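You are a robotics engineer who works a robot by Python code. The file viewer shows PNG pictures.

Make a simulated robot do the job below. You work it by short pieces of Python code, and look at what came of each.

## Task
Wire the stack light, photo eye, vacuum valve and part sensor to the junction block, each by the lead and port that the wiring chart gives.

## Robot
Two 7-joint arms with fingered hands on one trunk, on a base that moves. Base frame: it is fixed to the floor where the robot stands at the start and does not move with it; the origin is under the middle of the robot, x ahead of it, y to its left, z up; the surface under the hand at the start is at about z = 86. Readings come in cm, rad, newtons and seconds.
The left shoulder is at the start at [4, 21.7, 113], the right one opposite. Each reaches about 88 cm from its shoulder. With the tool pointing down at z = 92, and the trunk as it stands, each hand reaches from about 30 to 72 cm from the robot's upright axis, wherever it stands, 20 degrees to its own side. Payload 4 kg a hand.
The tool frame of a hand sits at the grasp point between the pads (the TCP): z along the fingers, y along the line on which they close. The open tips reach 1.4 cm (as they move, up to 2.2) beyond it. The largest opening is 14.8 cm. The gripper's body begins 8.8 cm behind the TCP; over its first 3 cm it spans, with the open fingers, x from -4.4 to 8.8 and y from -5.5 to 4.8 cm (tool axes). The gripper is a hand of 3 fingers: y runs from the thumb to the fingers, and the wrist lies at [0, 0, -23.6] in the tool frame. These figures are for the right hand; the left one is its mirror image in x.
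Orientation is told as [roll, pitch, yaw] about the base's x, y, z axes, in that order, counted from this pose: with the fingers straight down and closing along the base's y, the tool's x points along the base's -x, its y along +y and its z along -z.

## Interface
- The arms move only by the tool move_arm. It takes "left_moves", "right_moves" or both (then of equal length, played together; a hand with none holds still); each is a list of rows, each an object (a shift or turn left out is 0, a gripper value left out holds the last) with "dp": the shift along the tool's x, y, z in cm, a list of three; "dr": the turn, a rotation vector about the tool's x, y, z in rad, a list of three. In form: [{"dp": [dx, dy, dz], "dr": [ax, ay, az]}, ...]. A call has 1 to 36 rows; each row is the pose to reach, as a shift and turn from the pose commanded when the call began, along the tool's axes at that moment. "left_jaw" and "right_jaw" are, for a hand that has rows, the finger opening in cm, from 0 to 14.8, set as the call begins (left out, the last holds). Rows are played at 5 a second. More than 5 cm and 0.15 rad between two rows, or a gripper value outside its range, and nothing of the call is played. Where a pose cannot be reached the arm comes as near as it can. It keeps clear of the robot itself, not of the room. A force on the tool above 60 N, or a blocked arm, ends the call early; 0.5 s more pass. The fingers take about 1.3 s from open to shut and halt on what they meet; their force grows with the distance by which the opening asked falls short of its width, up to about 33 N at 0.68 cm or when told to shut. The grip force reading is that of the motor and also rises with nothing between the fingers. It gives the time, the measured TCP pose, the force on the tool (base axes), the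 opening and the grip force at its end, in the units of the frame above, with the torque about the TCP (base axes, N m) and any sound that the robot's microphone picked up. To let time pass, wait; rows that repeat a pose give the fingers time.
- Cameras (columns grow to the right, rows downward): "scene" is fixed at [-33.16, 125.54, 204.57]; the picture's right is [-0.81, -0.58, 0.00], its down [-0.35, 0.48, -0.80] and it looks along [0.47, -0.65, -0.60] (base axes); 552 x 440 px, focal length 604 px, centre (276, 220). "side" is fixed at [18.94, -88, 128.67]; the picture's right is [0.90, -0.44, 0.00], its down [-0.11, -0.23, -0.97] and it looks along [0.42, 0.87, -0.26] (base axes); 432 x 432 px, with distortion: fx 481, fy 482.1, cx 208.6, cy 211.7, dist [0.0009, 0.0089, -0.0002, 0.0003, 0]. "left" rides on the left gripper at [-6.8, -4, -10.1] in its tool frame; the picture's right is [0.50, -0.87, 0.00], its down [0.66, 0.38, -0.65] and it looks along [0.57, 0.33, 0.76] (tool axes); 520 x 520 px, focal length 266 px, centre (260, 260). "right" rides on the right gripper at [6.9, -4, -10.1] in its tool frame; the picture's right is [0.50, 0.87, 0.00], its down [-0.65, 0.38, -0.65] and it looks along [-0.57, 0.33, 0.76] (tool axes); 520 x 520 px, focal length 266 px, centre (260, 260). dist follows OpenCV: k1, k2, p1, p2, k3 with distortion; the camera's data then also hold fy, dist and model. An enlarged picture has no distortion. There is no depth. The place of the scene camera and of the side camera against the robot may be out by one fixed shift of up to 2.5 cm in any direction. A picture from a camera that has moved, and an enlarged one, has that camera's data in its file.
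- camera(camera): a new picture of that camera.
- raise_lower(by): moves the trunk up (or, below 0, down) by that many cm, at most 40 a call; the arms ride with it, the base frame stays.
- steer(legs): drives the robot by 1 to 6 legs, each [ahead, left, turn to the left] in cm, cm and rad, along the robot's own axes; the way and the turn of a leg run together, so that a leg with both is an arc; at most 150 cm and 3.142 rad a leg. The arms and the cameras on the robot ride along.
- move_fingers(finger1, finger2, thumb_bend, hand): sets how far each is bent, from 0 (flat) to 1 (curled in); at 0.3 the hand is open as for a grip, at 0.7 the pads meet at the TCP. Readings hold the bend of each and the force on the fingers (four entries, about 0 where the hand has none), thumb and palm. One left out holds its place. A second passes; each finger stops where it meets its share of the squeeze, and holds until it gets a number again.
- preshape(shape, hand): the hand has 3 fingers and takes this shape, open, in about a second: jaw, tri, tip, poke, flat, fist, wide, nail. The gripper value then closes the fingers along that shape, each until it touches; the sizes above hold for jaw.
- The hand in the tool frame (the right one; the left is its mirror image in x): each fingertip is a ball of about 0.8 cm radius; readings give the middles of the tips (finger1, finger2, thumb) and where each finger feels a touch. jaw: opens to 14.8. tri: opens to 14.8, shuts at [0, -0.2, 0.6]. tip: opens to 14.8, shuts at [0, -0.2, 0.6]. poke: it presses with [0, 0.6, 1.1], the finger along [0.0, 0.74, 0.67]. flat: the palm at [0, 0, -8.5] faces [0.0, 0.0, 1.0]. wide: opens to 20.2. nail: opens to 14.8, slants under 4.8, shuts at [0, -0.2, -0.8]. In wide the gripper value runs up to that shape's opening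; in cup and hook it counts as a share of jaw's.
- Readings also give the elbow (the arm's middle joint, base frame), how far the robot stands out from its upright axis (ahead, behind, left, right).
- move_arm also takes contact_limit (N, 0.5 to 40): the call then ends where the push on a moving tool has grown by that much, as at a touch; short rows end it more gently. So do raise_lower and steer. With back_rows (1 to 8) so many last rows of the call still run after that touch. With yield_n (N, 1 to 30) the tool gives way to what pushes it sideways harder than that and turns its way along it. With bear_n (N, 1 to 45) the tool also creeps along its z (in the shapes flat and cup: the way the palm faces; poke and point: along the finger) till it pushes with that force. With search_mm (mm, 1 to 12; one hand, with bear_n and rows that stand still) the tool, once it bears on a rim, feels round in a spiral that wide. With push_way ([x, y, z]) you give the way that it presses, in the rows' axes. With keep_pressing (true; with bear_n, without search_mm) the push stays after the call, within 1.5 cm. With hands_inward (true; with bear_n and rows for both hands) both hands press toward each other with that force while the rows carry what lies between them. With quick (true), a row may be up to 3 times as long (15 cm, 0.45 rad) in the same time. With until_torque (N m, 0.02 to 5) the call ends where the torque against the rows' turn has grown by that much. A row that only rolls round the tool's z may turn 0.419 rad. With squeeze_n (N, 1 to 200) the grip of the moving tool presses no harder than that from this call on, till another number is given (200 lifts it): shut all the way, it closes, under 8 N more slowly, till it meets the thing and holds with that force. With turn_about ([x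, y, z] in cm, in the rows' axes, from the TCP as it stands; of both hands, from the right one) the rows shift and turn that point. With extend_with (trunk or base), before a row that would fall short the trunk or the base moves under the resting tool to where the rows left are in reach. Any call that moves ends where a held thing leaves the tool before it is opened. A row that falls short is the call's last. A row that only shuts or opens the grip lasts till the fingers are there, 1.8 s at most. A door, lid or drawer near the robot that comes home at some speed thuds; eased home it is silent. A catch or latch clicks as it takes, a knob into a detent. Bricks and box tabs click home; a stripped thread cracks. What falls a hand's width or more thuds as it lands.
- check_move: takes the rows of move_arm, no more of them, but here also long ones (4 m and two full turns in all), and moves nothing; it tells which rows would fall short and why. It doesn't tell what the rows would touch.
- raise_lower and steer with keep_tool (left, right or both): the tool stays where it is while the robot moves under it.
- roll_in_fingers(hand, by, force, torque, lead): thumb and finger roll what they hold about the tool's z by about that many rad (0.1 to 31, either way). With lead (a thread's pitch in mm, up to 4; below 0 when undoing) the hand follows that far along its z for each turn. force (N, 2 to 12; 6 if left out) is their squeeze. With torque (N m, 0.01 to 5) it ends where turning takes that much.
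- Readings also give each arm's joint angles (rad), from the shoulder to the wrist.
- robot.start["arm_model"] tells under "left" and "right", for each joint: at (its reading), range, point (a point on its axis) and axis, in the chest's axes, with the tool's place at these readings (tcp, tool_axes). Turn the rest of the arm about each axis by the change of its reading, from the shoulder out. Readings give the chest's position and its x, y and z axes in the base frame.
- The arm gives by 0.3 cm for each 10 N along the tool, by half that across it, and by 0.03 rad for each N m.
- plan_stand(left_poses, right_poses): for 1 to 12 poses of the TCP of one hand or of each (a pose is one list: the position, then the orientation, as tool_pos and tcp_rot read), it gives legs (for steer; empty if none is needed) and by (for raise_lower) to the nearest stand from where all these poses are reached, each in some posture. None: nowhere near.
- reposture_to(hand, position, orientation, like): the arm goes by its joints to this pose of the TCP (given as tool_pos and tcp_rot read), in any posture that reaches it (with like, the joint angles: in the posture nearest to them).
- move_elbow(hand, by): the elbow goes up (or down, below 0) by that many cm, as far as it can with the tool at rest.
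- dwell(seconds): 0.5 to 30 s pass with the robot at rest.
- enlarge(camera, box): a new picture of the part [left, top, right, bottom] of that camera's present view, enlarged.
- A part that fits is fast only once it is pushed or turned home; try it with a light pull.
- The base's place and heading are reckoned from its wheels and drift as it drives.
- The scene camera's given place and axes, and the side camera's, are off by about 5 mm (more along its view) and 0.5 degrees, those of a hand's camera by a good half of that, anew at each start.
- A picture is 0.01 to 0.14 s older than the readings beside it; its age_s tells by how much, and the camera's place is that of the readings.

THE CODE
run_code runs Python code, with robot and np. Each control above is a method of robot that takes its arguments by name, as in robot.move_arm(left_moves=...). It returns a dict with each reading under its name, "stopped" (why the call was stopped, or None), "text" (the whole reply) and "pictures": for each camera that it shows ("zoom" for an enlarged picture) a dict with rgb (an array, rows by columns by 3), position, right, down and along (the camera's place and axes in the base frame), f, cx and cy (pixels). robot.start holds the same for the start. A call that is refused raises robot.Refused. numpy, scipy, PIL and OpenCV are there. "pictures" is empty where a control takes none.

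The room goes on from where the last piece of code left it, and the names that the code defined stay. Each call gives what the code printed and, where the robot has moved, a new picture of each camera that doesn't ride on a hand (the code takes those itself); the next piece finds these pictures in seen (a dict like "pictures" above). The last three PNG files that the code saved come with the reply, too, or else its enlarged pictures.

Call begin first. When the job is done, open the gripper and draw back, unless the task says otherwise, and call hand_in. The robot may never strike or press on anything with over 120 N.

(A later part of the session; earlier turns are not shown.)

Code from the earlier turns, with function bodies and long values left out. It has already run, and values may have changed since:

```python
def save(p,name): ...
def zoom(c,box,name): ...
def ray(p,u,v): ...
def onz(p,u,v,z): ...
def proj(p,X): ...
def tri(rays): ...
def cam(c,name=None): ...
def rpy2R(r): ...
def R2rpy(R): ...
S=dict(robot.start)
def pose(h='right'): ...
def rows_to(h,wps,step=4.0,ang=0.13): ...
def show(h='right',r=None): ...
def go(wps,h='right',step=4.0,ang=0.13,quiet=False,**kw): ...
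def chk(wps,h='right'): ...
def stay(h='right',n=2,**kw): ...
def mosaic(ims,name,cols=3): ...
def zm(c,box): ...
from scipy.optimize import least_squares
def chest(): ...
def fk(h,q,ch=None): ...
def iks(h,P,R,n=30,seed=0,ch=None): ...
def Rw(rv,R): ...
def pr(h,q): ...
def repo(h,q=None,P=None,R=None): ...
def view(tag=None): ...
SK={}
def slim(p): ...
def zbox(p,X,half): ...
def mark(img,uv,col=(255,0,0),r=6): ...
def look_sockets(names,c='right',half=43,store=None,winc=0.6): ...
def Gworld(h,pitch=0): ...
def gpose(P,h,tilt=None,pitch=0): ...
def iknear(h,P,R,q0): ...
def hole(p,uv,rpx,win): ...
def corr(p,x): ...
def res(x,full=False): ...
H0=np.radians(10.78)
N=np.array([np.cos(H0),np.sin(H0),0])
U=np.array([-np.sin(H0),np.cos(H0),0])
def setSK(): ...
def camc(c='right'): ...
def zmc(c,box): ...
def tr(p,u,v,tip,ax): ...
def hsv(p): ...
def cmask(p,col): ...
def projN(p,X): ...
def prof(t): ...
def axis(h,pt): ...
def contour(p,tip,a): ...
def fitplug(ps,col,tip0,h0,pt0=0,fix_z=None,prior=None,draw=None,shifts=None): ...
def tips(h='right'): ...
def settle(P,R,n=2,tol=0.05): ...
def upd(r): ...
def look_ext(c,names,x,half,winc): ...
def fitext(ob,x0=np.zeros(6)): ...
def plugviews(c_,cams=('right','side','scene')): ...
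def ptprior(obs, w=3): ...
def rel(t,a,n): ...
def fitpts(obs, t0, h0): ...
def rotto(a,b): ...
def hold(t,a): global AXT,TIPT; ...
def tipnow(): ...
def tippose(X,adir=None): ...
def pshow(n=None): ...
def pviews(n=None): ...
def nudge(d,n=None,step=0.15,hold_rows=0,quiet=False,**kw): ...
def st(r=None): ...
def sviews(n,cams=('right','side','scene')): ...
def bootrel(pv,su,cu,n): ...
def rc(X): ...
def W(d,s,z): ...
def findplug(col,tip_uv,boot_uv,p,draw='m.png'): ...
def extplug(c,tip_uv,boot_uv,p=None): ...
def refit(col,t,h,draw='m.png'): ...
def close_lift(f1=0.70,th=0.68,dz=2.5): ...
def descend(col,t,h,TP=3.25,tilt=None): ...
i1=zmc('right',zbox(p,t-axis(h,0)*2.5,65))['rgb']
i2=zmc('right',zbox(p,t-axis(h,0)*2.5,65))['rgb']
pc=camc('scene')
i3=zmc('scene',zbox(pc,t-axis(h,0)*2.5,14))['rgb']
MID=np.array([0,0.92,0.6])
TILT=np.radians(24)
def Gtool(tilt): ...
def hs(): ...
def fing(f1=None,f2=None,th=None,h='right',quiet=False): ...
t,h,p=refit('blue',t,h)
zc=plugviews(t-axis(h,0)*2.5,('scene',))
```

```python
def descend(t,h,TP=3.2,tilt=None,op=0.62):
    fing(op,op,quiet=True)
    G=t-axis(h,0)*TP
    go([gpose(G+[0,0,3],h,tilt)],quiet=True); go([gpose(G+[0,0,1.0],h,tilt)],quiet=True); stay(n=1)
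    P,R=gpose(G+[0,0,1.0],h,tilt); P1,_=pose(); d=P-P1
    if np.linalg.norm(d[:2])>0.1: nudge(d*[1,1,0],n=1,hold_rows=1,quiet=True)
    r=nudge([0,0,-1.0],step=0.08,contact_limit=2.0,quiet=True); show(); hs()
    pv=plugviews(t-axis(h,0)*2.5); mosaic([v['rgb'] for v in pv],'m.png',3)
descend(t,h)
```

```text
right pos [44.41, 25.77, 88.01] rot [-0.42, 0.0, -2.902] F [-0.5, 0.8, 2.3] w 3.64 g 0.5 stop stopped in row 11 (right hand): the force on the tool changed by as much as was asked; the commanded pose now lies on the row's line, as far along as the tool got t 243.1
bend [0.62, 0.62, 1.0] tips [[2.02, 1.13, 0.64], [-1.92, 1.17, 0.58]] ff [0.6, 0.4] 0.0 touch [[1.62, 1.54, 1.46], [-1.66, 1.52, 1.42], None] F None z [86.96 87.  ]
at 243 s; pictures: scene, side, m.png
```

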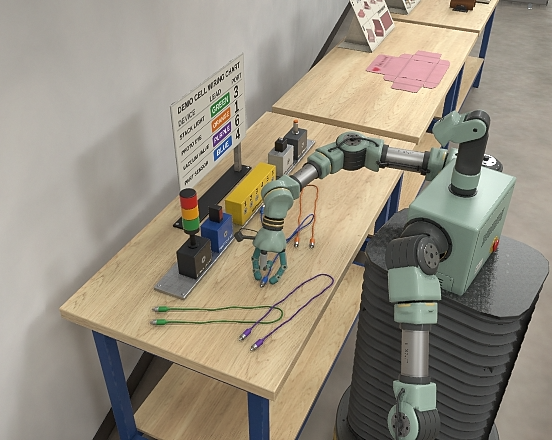

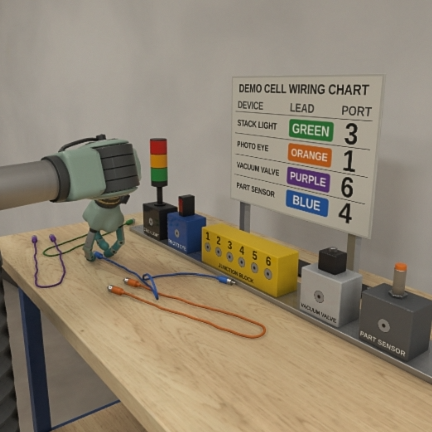

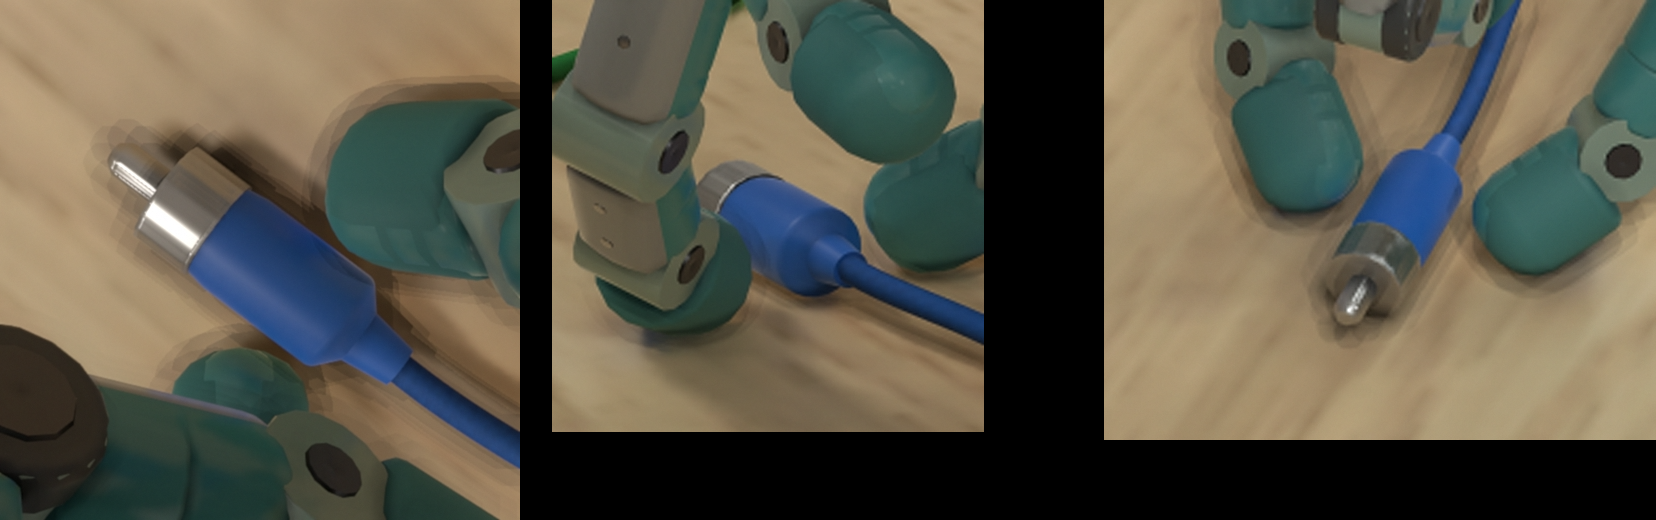

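```python
nudge([0,0,0.1],n=1,hold_rows=2,quiet=True); hs()
fing(0.69,0.69); upd(robot.dwell(seconds=0.5)); hs(); show()
pv=plugviews(t-axis(h,0)*2.5); mosaic([v['rgb'] for v in pv],'m.png',3)
```

```text
bend [0.62, 0.62, 1.0] tips [[2.02, 1.13, 0.64], [-2.0, 1.24, 0.58]] ff [0.1, 0.0] 0.1 touch None F [-0.06, 0.32, 0.49] z [86.98 86.99]
bend [0.67, 0.67, 1.0] tips [[1.13, 0.24, 0.76], [-1.19, 0.36, 0.84]] ff [12.8, 12.6] 0.0 touch [[0.76, 0.35, 0.94], [-0.69, 0.52, 1.03], None] F [0.07, 0.04, -0.01] z [87.23 87.11]
bend [0.67, 0.66, 1.0] tips [[1.18, 0.4, 0.79], [-1.18, 0.52, 0.75]] ff [13.4, 13.0] 0.0 touch [[0.6, 0.45, 0.82], [-0.72, 0.62, 1.04], None] F [0.05, 0.75, 0.91] z [87.2  87.18]
right pos [44.48, 25.78, 88.08] rot [-0.422, 0.0, -2.902] F [-0.2, 0.4, 1.5] w 3.81 g 13.6 stop None t 246.0
at 246 s; pictures: scene, side, m.png
```

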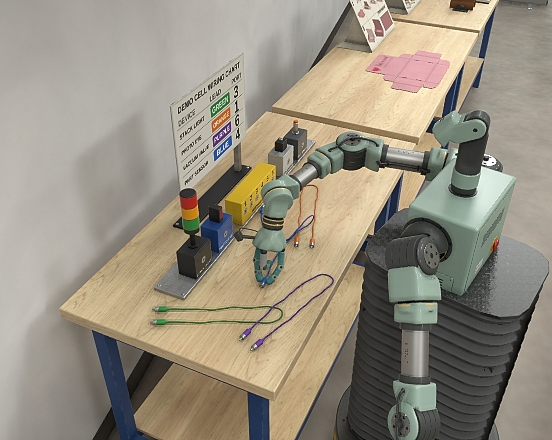

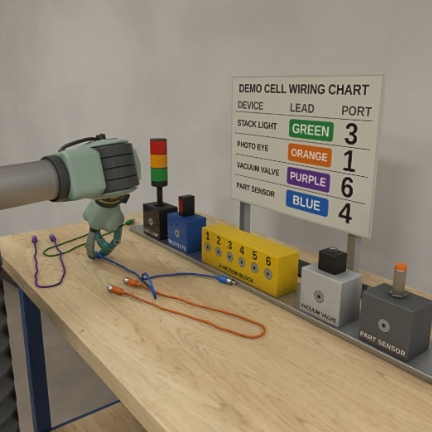

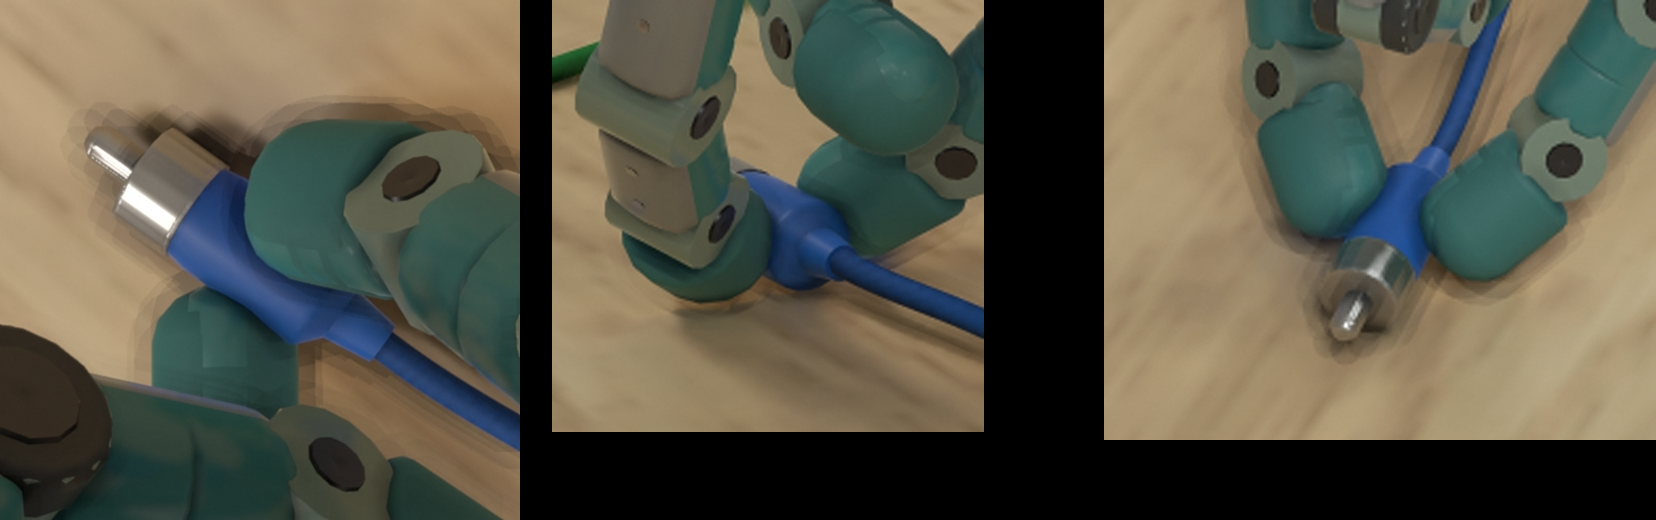

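```python
nudge([0,0,2.5],step=0.5,hold_rows=2,quiet=True); hs()
P,R=pose(); pv0=plugviews(P+R@MID+axis(h,0)*1.0)
upd(robot.dwell(seconds=3)); hs()
pv=plugviews(P+R@MID+axis(h,0)*1.0); mosaic([v['rgb'] for v in pv0+pv],'m.png',3)
```

```text
bend [0.67, 0.66, 1.0] tips [[1.04, 0.48, 0.8], [-1.19, 0.6, 0.88]] ff [12.4, 12.7] 0.0 touch [[0.58, 0.62, 0.99], [-0.67, 0.68, 0.93], None] F [-0.28, 0.14, -0.06] z [89.52 89.4 ]
bend [0.67, 0.66, 1.0] tips [[1.04, 0.48, 0.8], [-1.19, 0.6, 0.88]] ff [12.6, 12.8] 0.0 touch [[0.66, 0.53, 1.01], [-0.63, 0.66, 1.01], None] F [0.0, -0.1, -0.22] z [89.51 89.39]
at 251 s; pictures: scene, side, m.png
```

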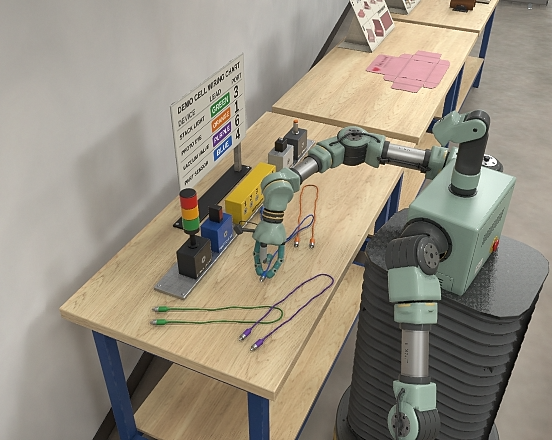

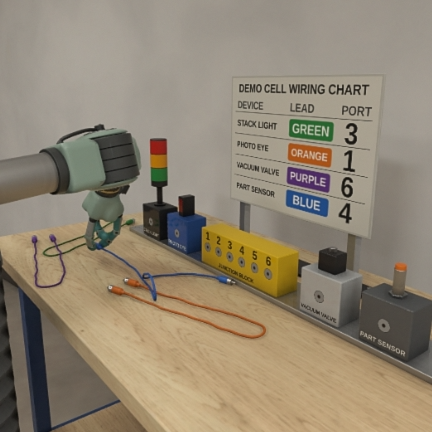

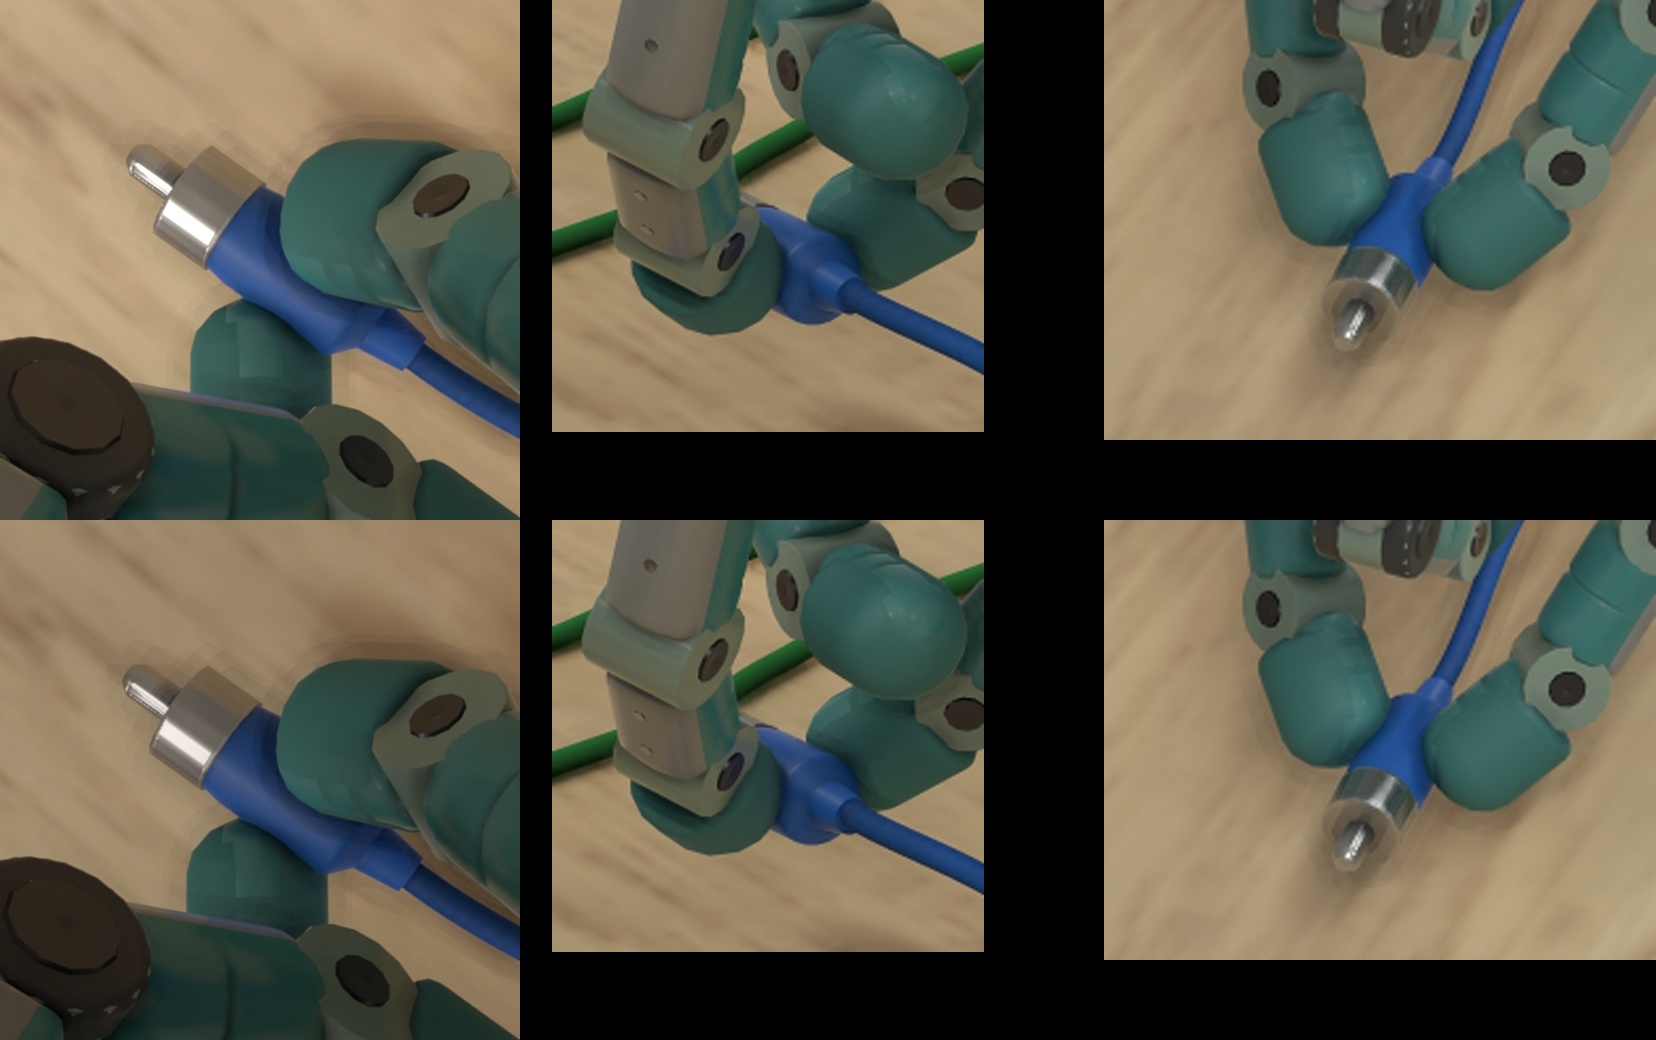

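```python
def over(name='z1.png',box=(200,140,360,310)): 
    z=zmc('scene',box); save(z,name); return z
over('z0.png')
P,R=pose(); print(rc(P))
go([(W(22,33,104),R)],step=1.5); hs(); over('z1.png'); print(S['right_joint angles'])
chk([(W(24,34,122),R)])
```

```text
[17.27 32.34 90.44]
right pos [39.72, 25.41, 104.24] rot [-0.422, 0.0, -2.903] F [0.0, -0.7, 0.2] w 3.73 g 12.6 stop None t 253.1
bend [0.67, 0.66, 1.0] tips [[1.04, 0.48, 0.8], [-1.19, 0.6, 0.88]] ff [12.3, 12.6] 0.0 touch [[0.69, 0.57, 0.91], [-0.75, 0.71, 1.05], None] F None z [103.31 103.19]
[1.923, -0.19, -1.606, 1.323, -1.463, 1.365, -0.719]
every row is in reach
right fingertips at the last pose, as now bent (base frame): [[38.6, 26.3, 121.0], [36.4, 25.6, 120.9], [38.5, 22.1, 124.2]]
at 253 s; pictures: scene, side, z0.png, z1.png
```

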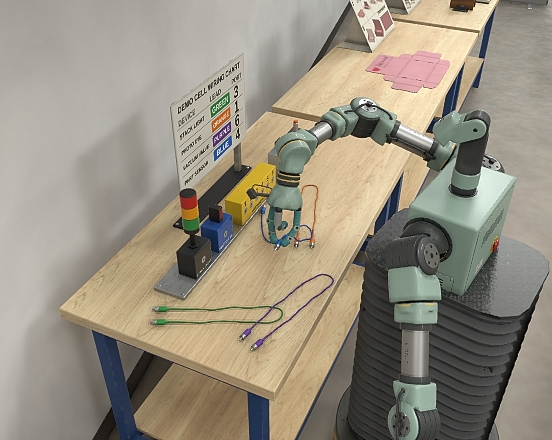

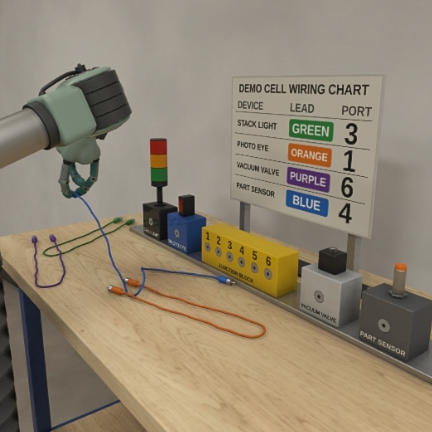

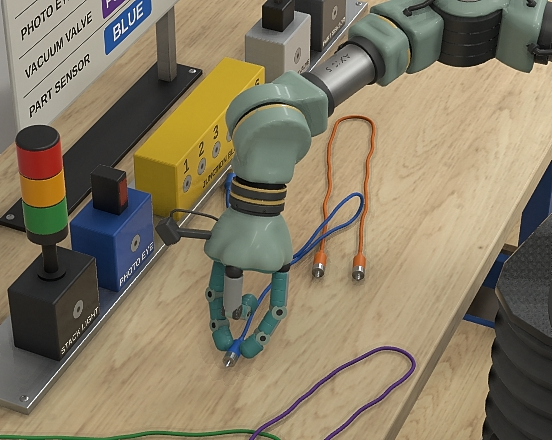

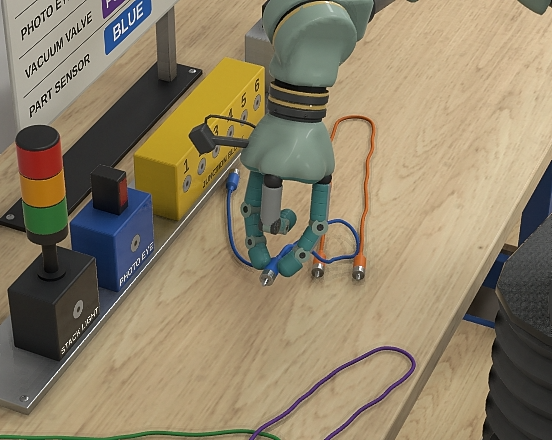

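```python
go([(W(27,35,120),R)],step=1.5); hs(); over('z1.png')
chk([(W(30,36,132),R)])
```

```text
right pos [34.33, 26.4, 119.75] rot [-0.423, -0.001, -2.9] F [0.3, -1.0, -0.1] w 3.73 g 11.4 stop None t 256.1
bend [0.67, 0.66, 1.0] tips [[1.04, 0.48, 0.8], [-1.19, 0.6, 0.88]] ff [11.8, 12.4] 0.0 touch [[0.57, 0.63, 0.95], [-0.71, 0.74, 1.05], None] F None z [118.82 118.7 ]
right hand would fall short: row 1, 2 (row 1: the arm would meet the robot's body; short by 0.8 cm and 0.0 rad; the last pose is in reach with the trunk moved by 10.0 cm; with extend_with the robot looks for a place from which the rows are in reach)
right fingertips at the last pose, as now bent (base frame): [[32.4, 27.2, 131.2], [30.2, 26.6, 131.2], [32.3, 23.1, 134.5]]
at 257 s; pictures: scene, side, z1.png
```

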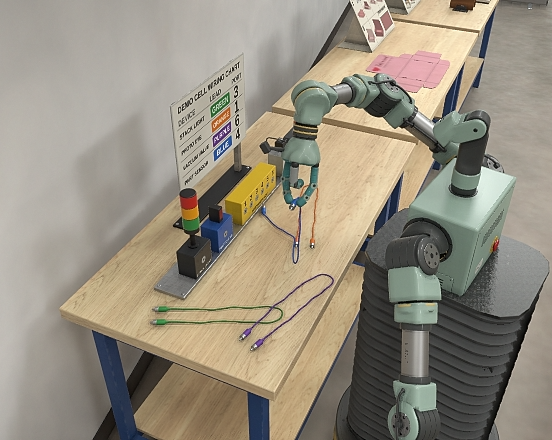

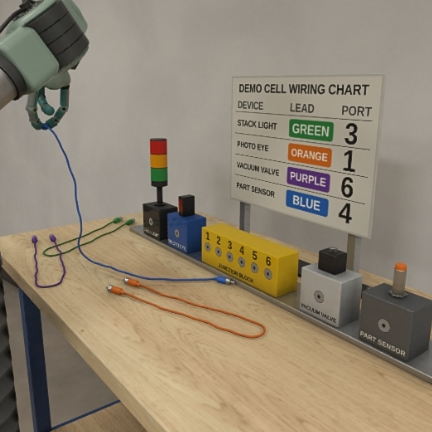

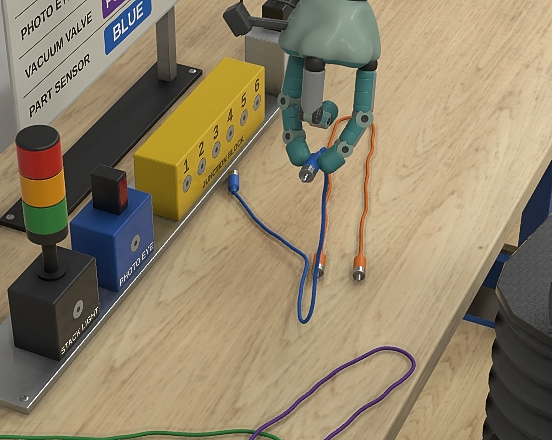

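```python
upd(robot.raise_lower(by=9)); show(); over('z1.png')
upd(robot.raise_lower(by=8)); show(); hs(); over('z2.png')
```

```text
right pos [34.42, 26.53, 128.89] rot [-0.423, -0.001, -2.9] F [0.2, -0.1, -0.1] w 3.73 g 12.1 stop None t 258.8
right pos [34.6, 26.46, 136.84] rot [-0.423, -0.001, -2.9] F [0.7, 0.3, 0.1] w 3.72 g 12.2 stop None t 260.5
bend [0.67, 0.66, 1.0] tips [[1.04, 0.48, 0.8], [-1.19, 0.6, 0.88]] ff [11.8, 12.3] 0.1 touch [[0.63, 0.55, 0.98], [-0.68, 0.6, 1.02], None] F None z [135.91 135.79]
at 261 s; pictures: scene, side, z1.png, z2.png
```

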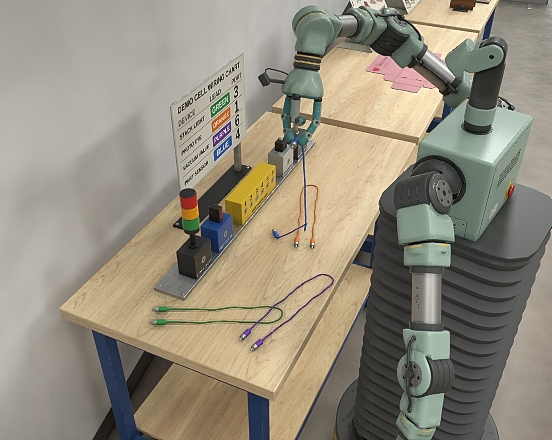

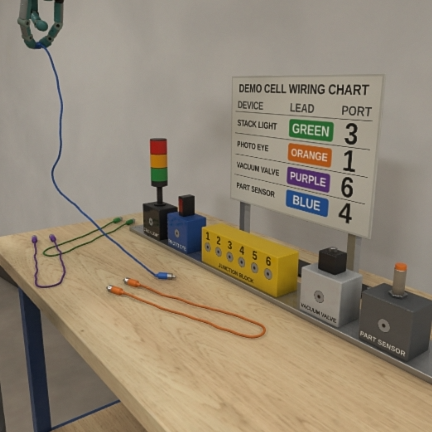

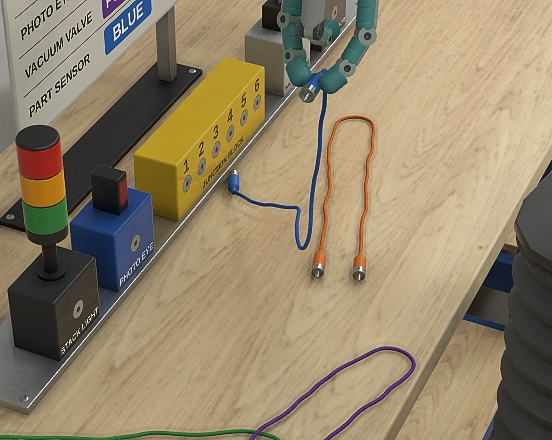

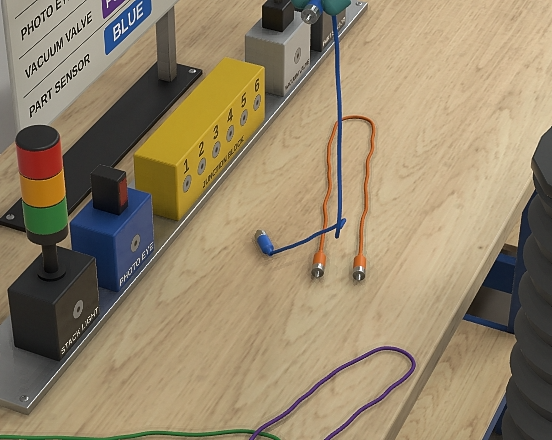

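```python
upd(robot.raise_lower(by=-8)); P,R=pose()
go([gpose(W(22,15,126),np.radians(80))],step=2,ang=0.08)
upd(robot.raise_lower(by=-9)); over('z1.png')
go([gpose(W(18,-18,104),H0+0.3)],step=2,ang=0.08)
CUR='sensor'
go([gpose(SK[CUR]-N*9+[0,0,3],H0),gpose(SK[CUR]-N*7.5,H0)],step=1.5,ang=0.08); stay(n=1); hs(); print(S['right_joint angles'])
P,R=pose(); pv=plugviews(P+R@MID+N*1.0); mosaic([v['rgb'] for v in pv],'m.png',3)
```

```text
right pos [43.19, 8.45, 126.94] rot [-0.415, 0.002, 2.962] F [0.1, -0.5, -0.1] w 3.74 g 11.8 stop None t 266.0
right pos [53.59, -23.44, 104.81] rot [-0.414, 0.0, 2.06] F [0.1, 0.2, 0.2] w 3.67 g 13.6 stop None t 273.3
right pos [67.7, -39.49, 92.31] rot [-0.423, -0.003, 1.759] F [-0.6, 0.4, -0.9] w 3.7 g 13.6 stop None t 277.6
bend [0.67, 0.67, 1.0] tips [[1.08, 0.64, 0.83], [-1.1, 0.68, 0.84]] ff [14.4, 12.6] 0.0 touch [[0.59, 0.79, 1.37], [-0.59, 0.84, 1.12], None] F [0.08, 0.05, -0.13] z [91.31 91.29]
[1.756, 0.827, -1.897, 1.159, -1.763, 1.204, -0.201]
at 278 s; pictures: scene, side, z1.png, m.png
```

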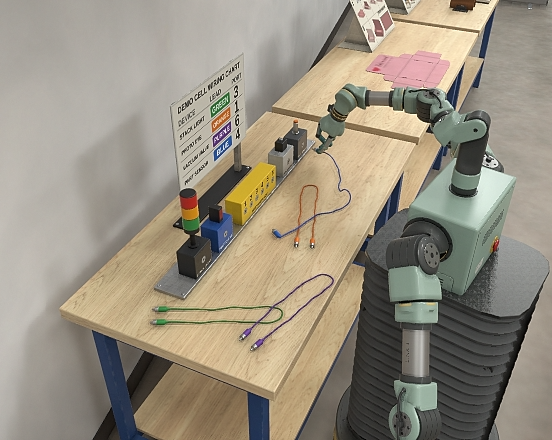

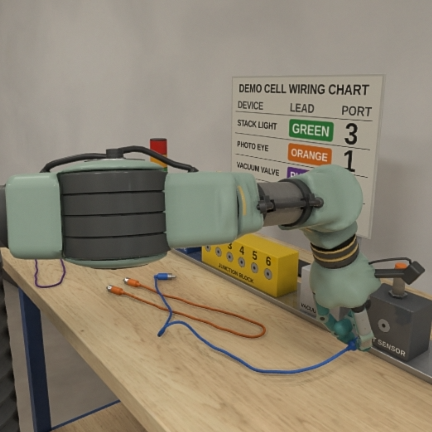

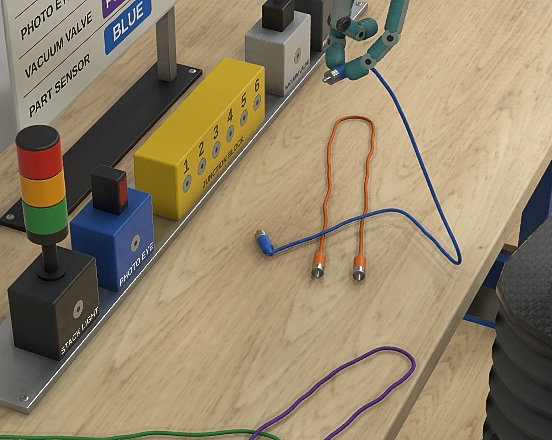

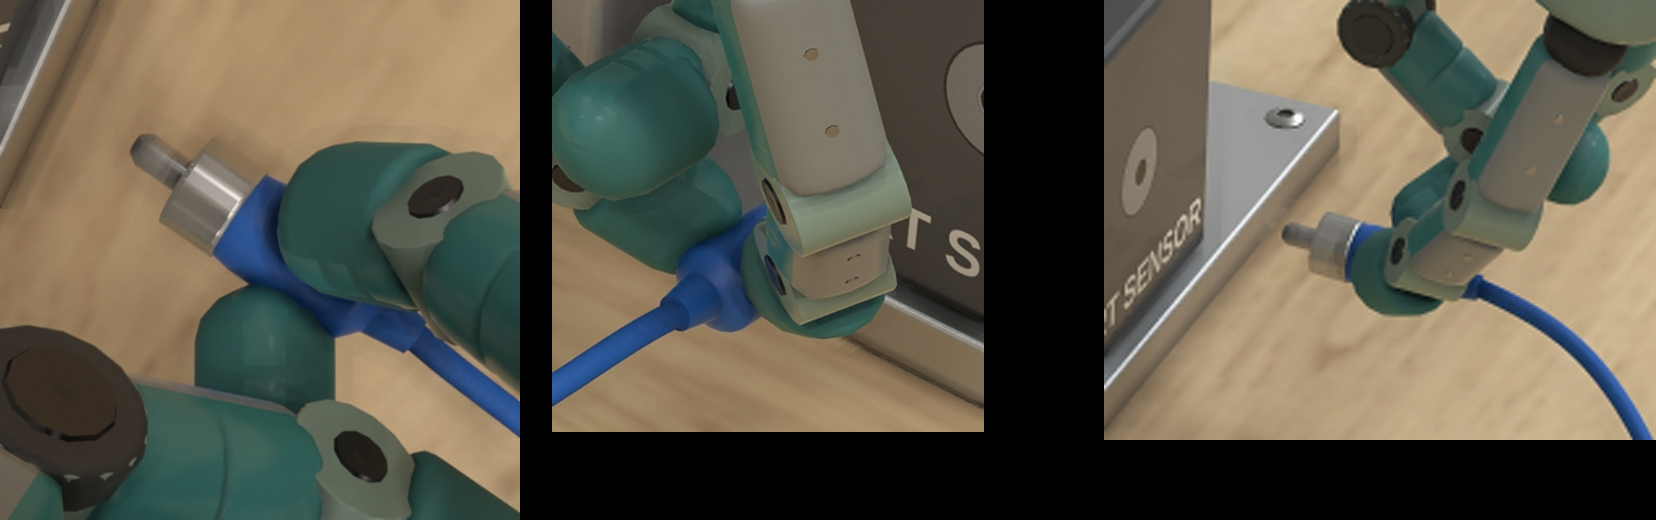

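```python
P,R=pose()
t,a=fitpts([(pv[0],0,134,142),(pv[0],4.95,414,334),(pv[1],4.95,121,313),(pv[2],0,179,232),(pv[2],4.95,373,288)],P+R@MID+N*3,H0); rel(t,a,CUR)
hold(t,a)
def approach(dist=0.6):
    go([tippose(SK[CUR]-N*2.0)],step=1.0,ang=0.05,quiet=True)
    P,R=tippose(SK[CUR]-N*dist); go([(P,R)],step=0.5,quiet=True); stay(n=2)
    t,a=tipnow(); rel(t,a,CUR); hs()
    pv,ims=pviews(CUR); mosaic(ims,'m.png',3); return pv
pv=approach(0.8)
```

```text
res [-0.01 -0.01 -0.02  0.05  0.04  0.02 -0.02 -0.    0.03  0.02]
tip rel sensor: ahead -3.67 left 0.09 up -0.68 | yaw err 0.8 pitch 4.1
in hand [-0.11 -2.09  2.64] [-0.01 -0.94  0.34]
tip rel sensor: ahead -0.76 left 0.13 up -0.23 | yaw err -0.2 pitch -0.3
bend [0.67, 0.67, 1.0] tips [[1.08, 0.64, 0.83], [-1.1, 0.68, 0.84]] ff [14.4, 12.8] 0.0 touch [[0.58, 0.76, 1.28], [-0.62, 0.82, 1.08], None] F [0.05, -0.08, -0.34] z [92.01 91.99]
at 281 s; pictures: scene, side, m.png
```

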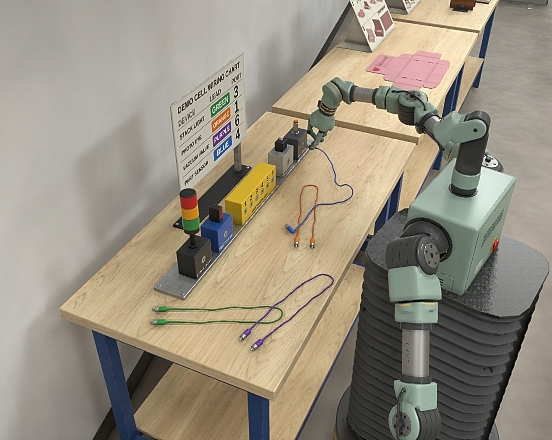

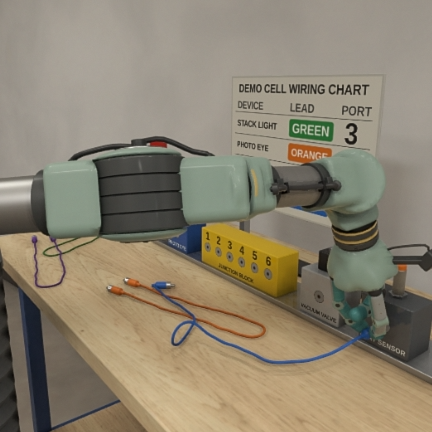

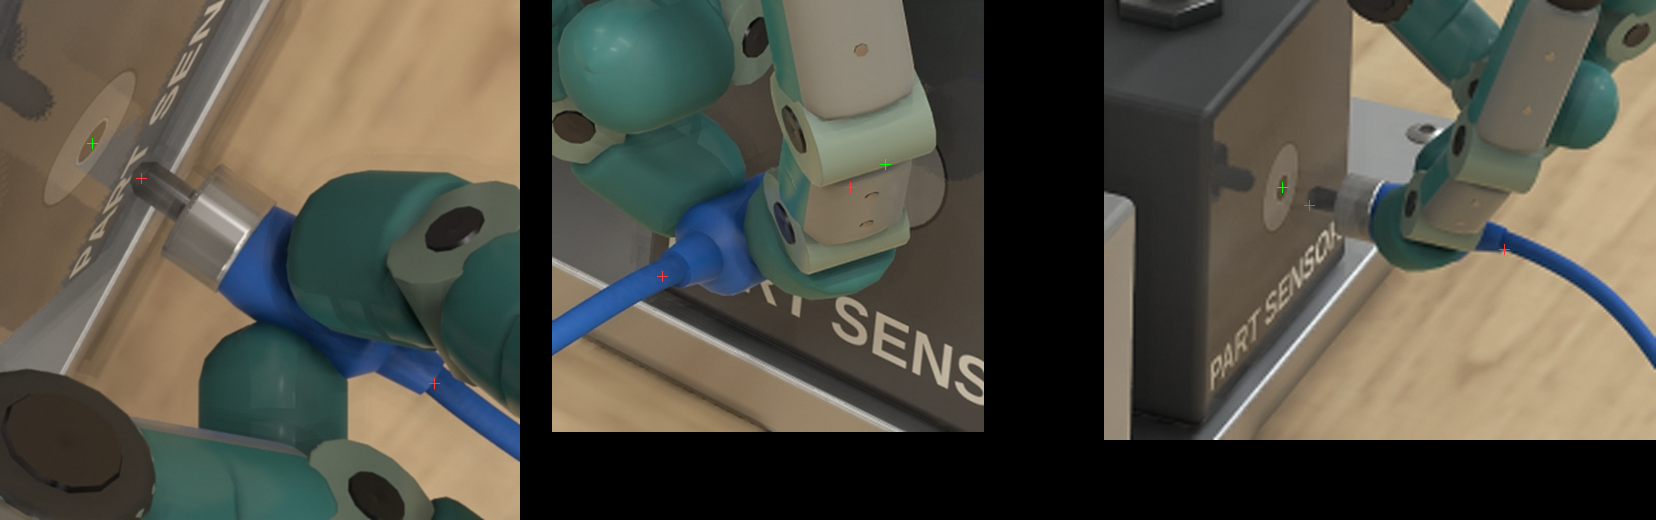

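```python
def fitrel(pv,obs,hole_uv=None):
    # obs: (cam index, t, u, v); hand camera may be shifted by its reading noise
    t0,a0=tipnow()
    def f(x):
        t=x[:3];a=axis(x[3],x[4]);r=[]
        ph=dict(pv[0]); ph['position']=pv[0]['position']+x[5:8]; ps=[ph,pv[1],pv[2]]
        def e(p,X,uv): return list((proj(p,X)-uv)*((X-p['position'])@p['along'])/p['f']/0.03)
        for k,tt,u,v in obs: r+=e(ps[k],t-a*tt,np.array([u,v]))
        if hole_uv is not None: r+=e(ph,SK[CUR],np.array(hole_uv))
        return np.r_[r,x[5:8]/0.12]
    s=least_squares(f,np.r_[t0,np.arctan2(a0[1],a0[0]),0,0,0,0]); print('res',s.fun[:-3]*0.03,'cam shift',s.x[5:8])
    t,a=s.x[:3],axis(s.x[3],s.x[4]); rel(t,a,CUR); return t,a
t,a=fitrel(pv,[(0,0,136,173),(0,4.95,433,380),(1,4.95,118,271),(2,0,205,197),(2,4.95,400,239)],(92,142))
```

```text
res [-0.    0.    0.01 -0.    0.03 -0.04  0.01  0.    0.01  0.04 -0.    0.  ] cam shift [-0.02 -0.    0.02]
tip rel sensor: ahead -0.71 left 0.04 up -0.06 | yaw err 0.1 pitch -0.3
at 281 s; pictures: none, as the robot has not moved
```

```python
hold(t,a)
def st(r=None):
    t,a=tipnow(); d=t-SK[CUR]; F=np.array(S.get('right_mean force') or S['right_force'])
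    extra=[l for l in (r['text'].split('\n') if r else []) if not l.startswith(('left','right','clock','trunk','robot x','stands','chest','stopped'))]
    print('tip %.2f %.2f %.2f | F n,u,z %.1f %.1f %.1f | fing'%(d@N,d@U,d[2],F@N,F@U,F[2]),S['right_finger forces'][:2],S['right_fingertips'][:2],'|',(S.get('stopped') or '')[:60],extra)
nudge(-U*0.03+[0,0,0.06],n=1,hold_rows=1)
r=nudge(N*1.6,step=0.08,contact_limit=4.0)
ims=sviews(CUR,('right','scene'))[1]
for i in range(3):
    r=nudge(N*0.2,n=2,hold_rows=2)
    ims+=sviews(CUR,('right','scene'))[1]
    if abs(np.array(S['right_mean force'])@N)>12: break
mosaic(ims[0::2]+ims[1::2],'m.png',len(ims)//2)
```

```text
in hand [-0.02 -2.2   2.5 ] [-0.02 -0.94  0.35]
tip -0.70 -0.10 0.08 | F n,u,z 0.1 0.1 -0.4 | fing [14.4, 12.7] [[1.08, 0.64, 0.83], [-1.1, 0.68, 0.84]] |  []
tip 0.73 -0.11 0.02 | F n,u,z 0.2 -0.0 -0.2 | fing [0.0, 0.0] [[0.76, 0.41, 0.56], [-0.85, 0.38, 0.66]] | stopped in row 20 (right hand): the held thing left the tool []
tip 0.97 -0.06 0.12 | F n,u,z -0.4 -0.1 0.3 | fing [0.1, 0.0] [[0.76, 0.41, 0.56], [-0.85, 0.38, 0.66]] |  []
tip 1.12 -0.19 0.09 | F n,u,z -0.0 -0.1 -0.1 | fing [0.1, 0.1] [[0.76, 0.41, 0.56], [-0.85, 0.38, 0.66]] |  []
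tip 1.17 -0.03 0.20 | F n,u,z 0.2 0.1 -0.0 | fing [0.0, 0.0] [[0.76, 0.41, 0.56], [-0.85, 0.38, 0.66]] |  []
at 289 s; pictures: scene, side
```

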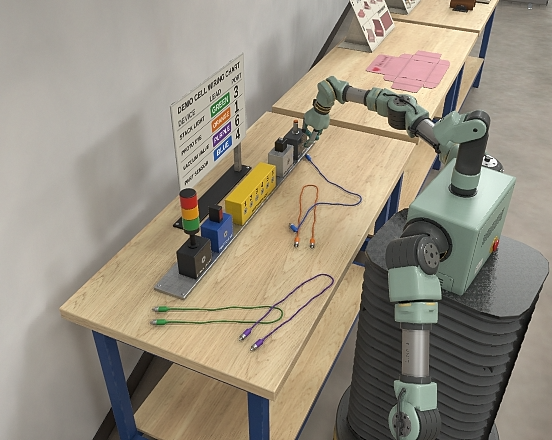

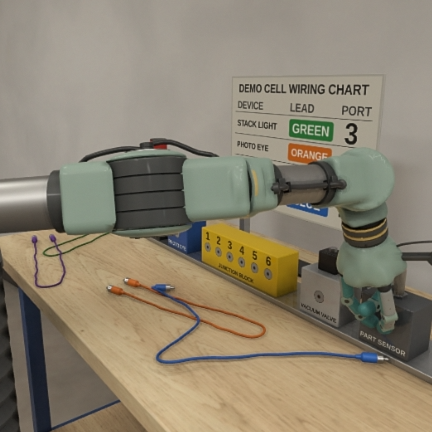

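```python
nudge(-N*5+np.array([0,0,3]),step=1.5,quiet=True)
fing(0.5,0.5)
p=camc(); save(p,'r.png'); over('z1.png',(250,110,390,260))
```

```text
bend [0.5, 0.5, 0.99] tips [[3.76, 2.14, 0.6], [-3.98, 2.18, 0.61]] ff [0.1, 0.0] 0.1 touch None F [0.2, -0.08, -0.04] z [94.89 94.86]
at 292 s; pictures: scene, side, r.png, z1.png
```

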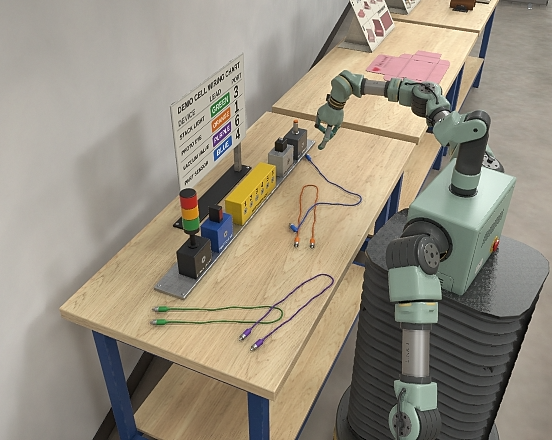

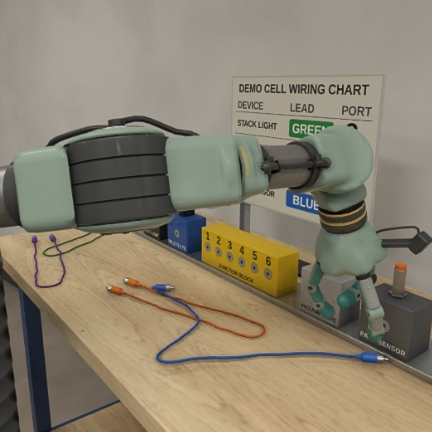

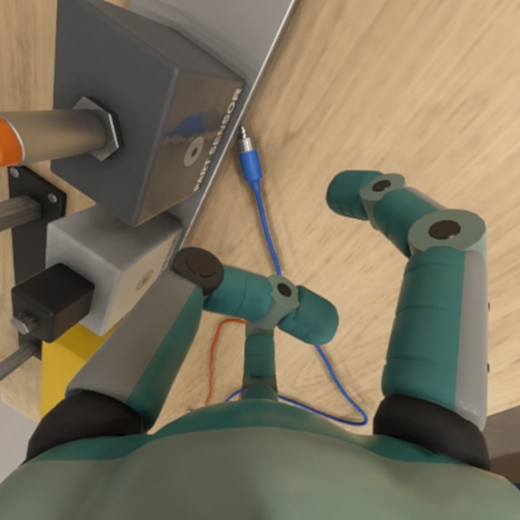

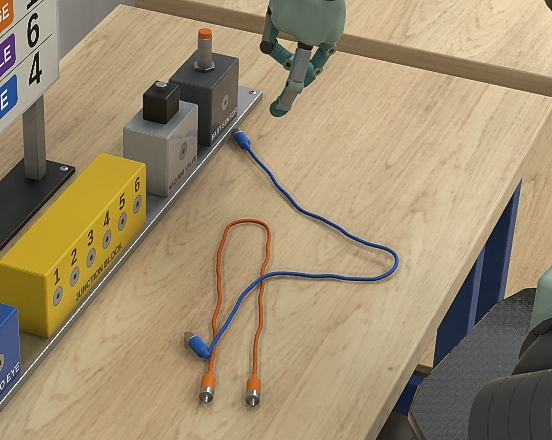

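```python
t2,a2=findplug('blue',(243,126),(256,192),p); h2=np.arctan2(a2[1],a2[0]); print(rc(t2),rc(t2-a2*3.2))
zc=zmc('scene',[250,110,390,260]); t1,h1=extplug('scene',(186,332),(211,356),zc); print(rc(t1),np.degrees(h1))
pv=plugviews(t1-axis(h1,0)*2.5,('side','scene')); t1,a1=fitplug(pv,'blue',t1,h1,draw='m2.png'); print(rc(t1),rc(t1-a1*3.2))
```

```text
fit tip [ 73.87 -40.15  86.7 ] head -36.6 pitch 0.0 med res 0.030 n [49]
[  0.7  -37.86  86.7 ] [  2.87 -35.5   86.7 ]
[12.6   4.25 86.7 ] -22.66246212203561
fit tip [54.22 -0.84 86.69] head -25.1 pitch -0.3 med res 0.027 n [49, 43]
[12.65  4.43 86.69] [15.24  6.31 86.71]
at 292 s; pictures: m.png, m2.png
```

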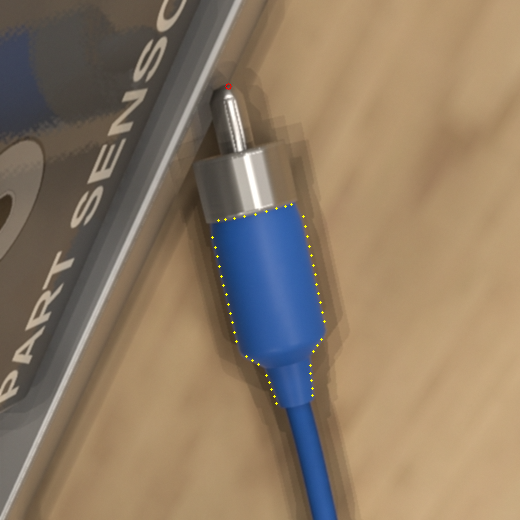

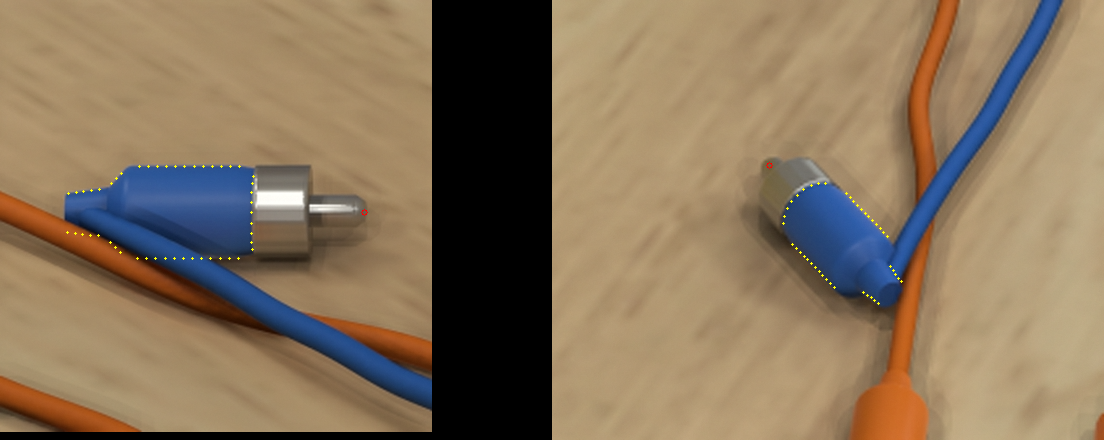

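```python
t=t2; h=h2+np.radians(7)
G=t2-a2*3.3
go([gpose(G+[0,0,7]-N*1.0,h)]); stay(n=1)
def descend(G,h,tilt=None,op=0.625):
    fing(op,op,quiet=True)
    go([gpose(G+[0,0,3],h,tilt)],quiet=True); go([gpose(G+[0,0,1.0],h,tilt)],quiet=True); stay(n=1)
    r=nudge([0,0,-1.2],step=0.08,contact_limit=2.0,quiet=True); show(); hs()
    pv=plugviews(G+axis(h,0)*0.8); mosaic([v['rgb'] for v in pv],'m.png',3)
descend(G,h)
```

```text
right pos [70.75, -38.58, 94.61] rot [-0.42, 0.001, 1.062] F [0.2, 0.4, 0.2] w 4.43 g 0.0 stop None t 293.2
right pos [71.81, -38.41, 88.09] rot [-0.423, -0.003, 1.053] F [0.5, -0.3, 2.1] w 3.68 g 1.6 stop stopped in row 12 (right hand): the force on the tool changed by as much as was asked; the commanded pose now lies on the row's line, as far along as the tool got t 299.7
bend [0.62, 0.62, 1.0] tips [[1.95, 1.22, 0.65], [-1.99, 1.22, 0.62]] ff [1.1, 1.0] 0.0 touch [[1.6, 1.37, 1.58], [-1.63, 1.43, 1.48], None] F None z [86.99 87.03]
at 300 s; pictures: scene, side, m.png
```

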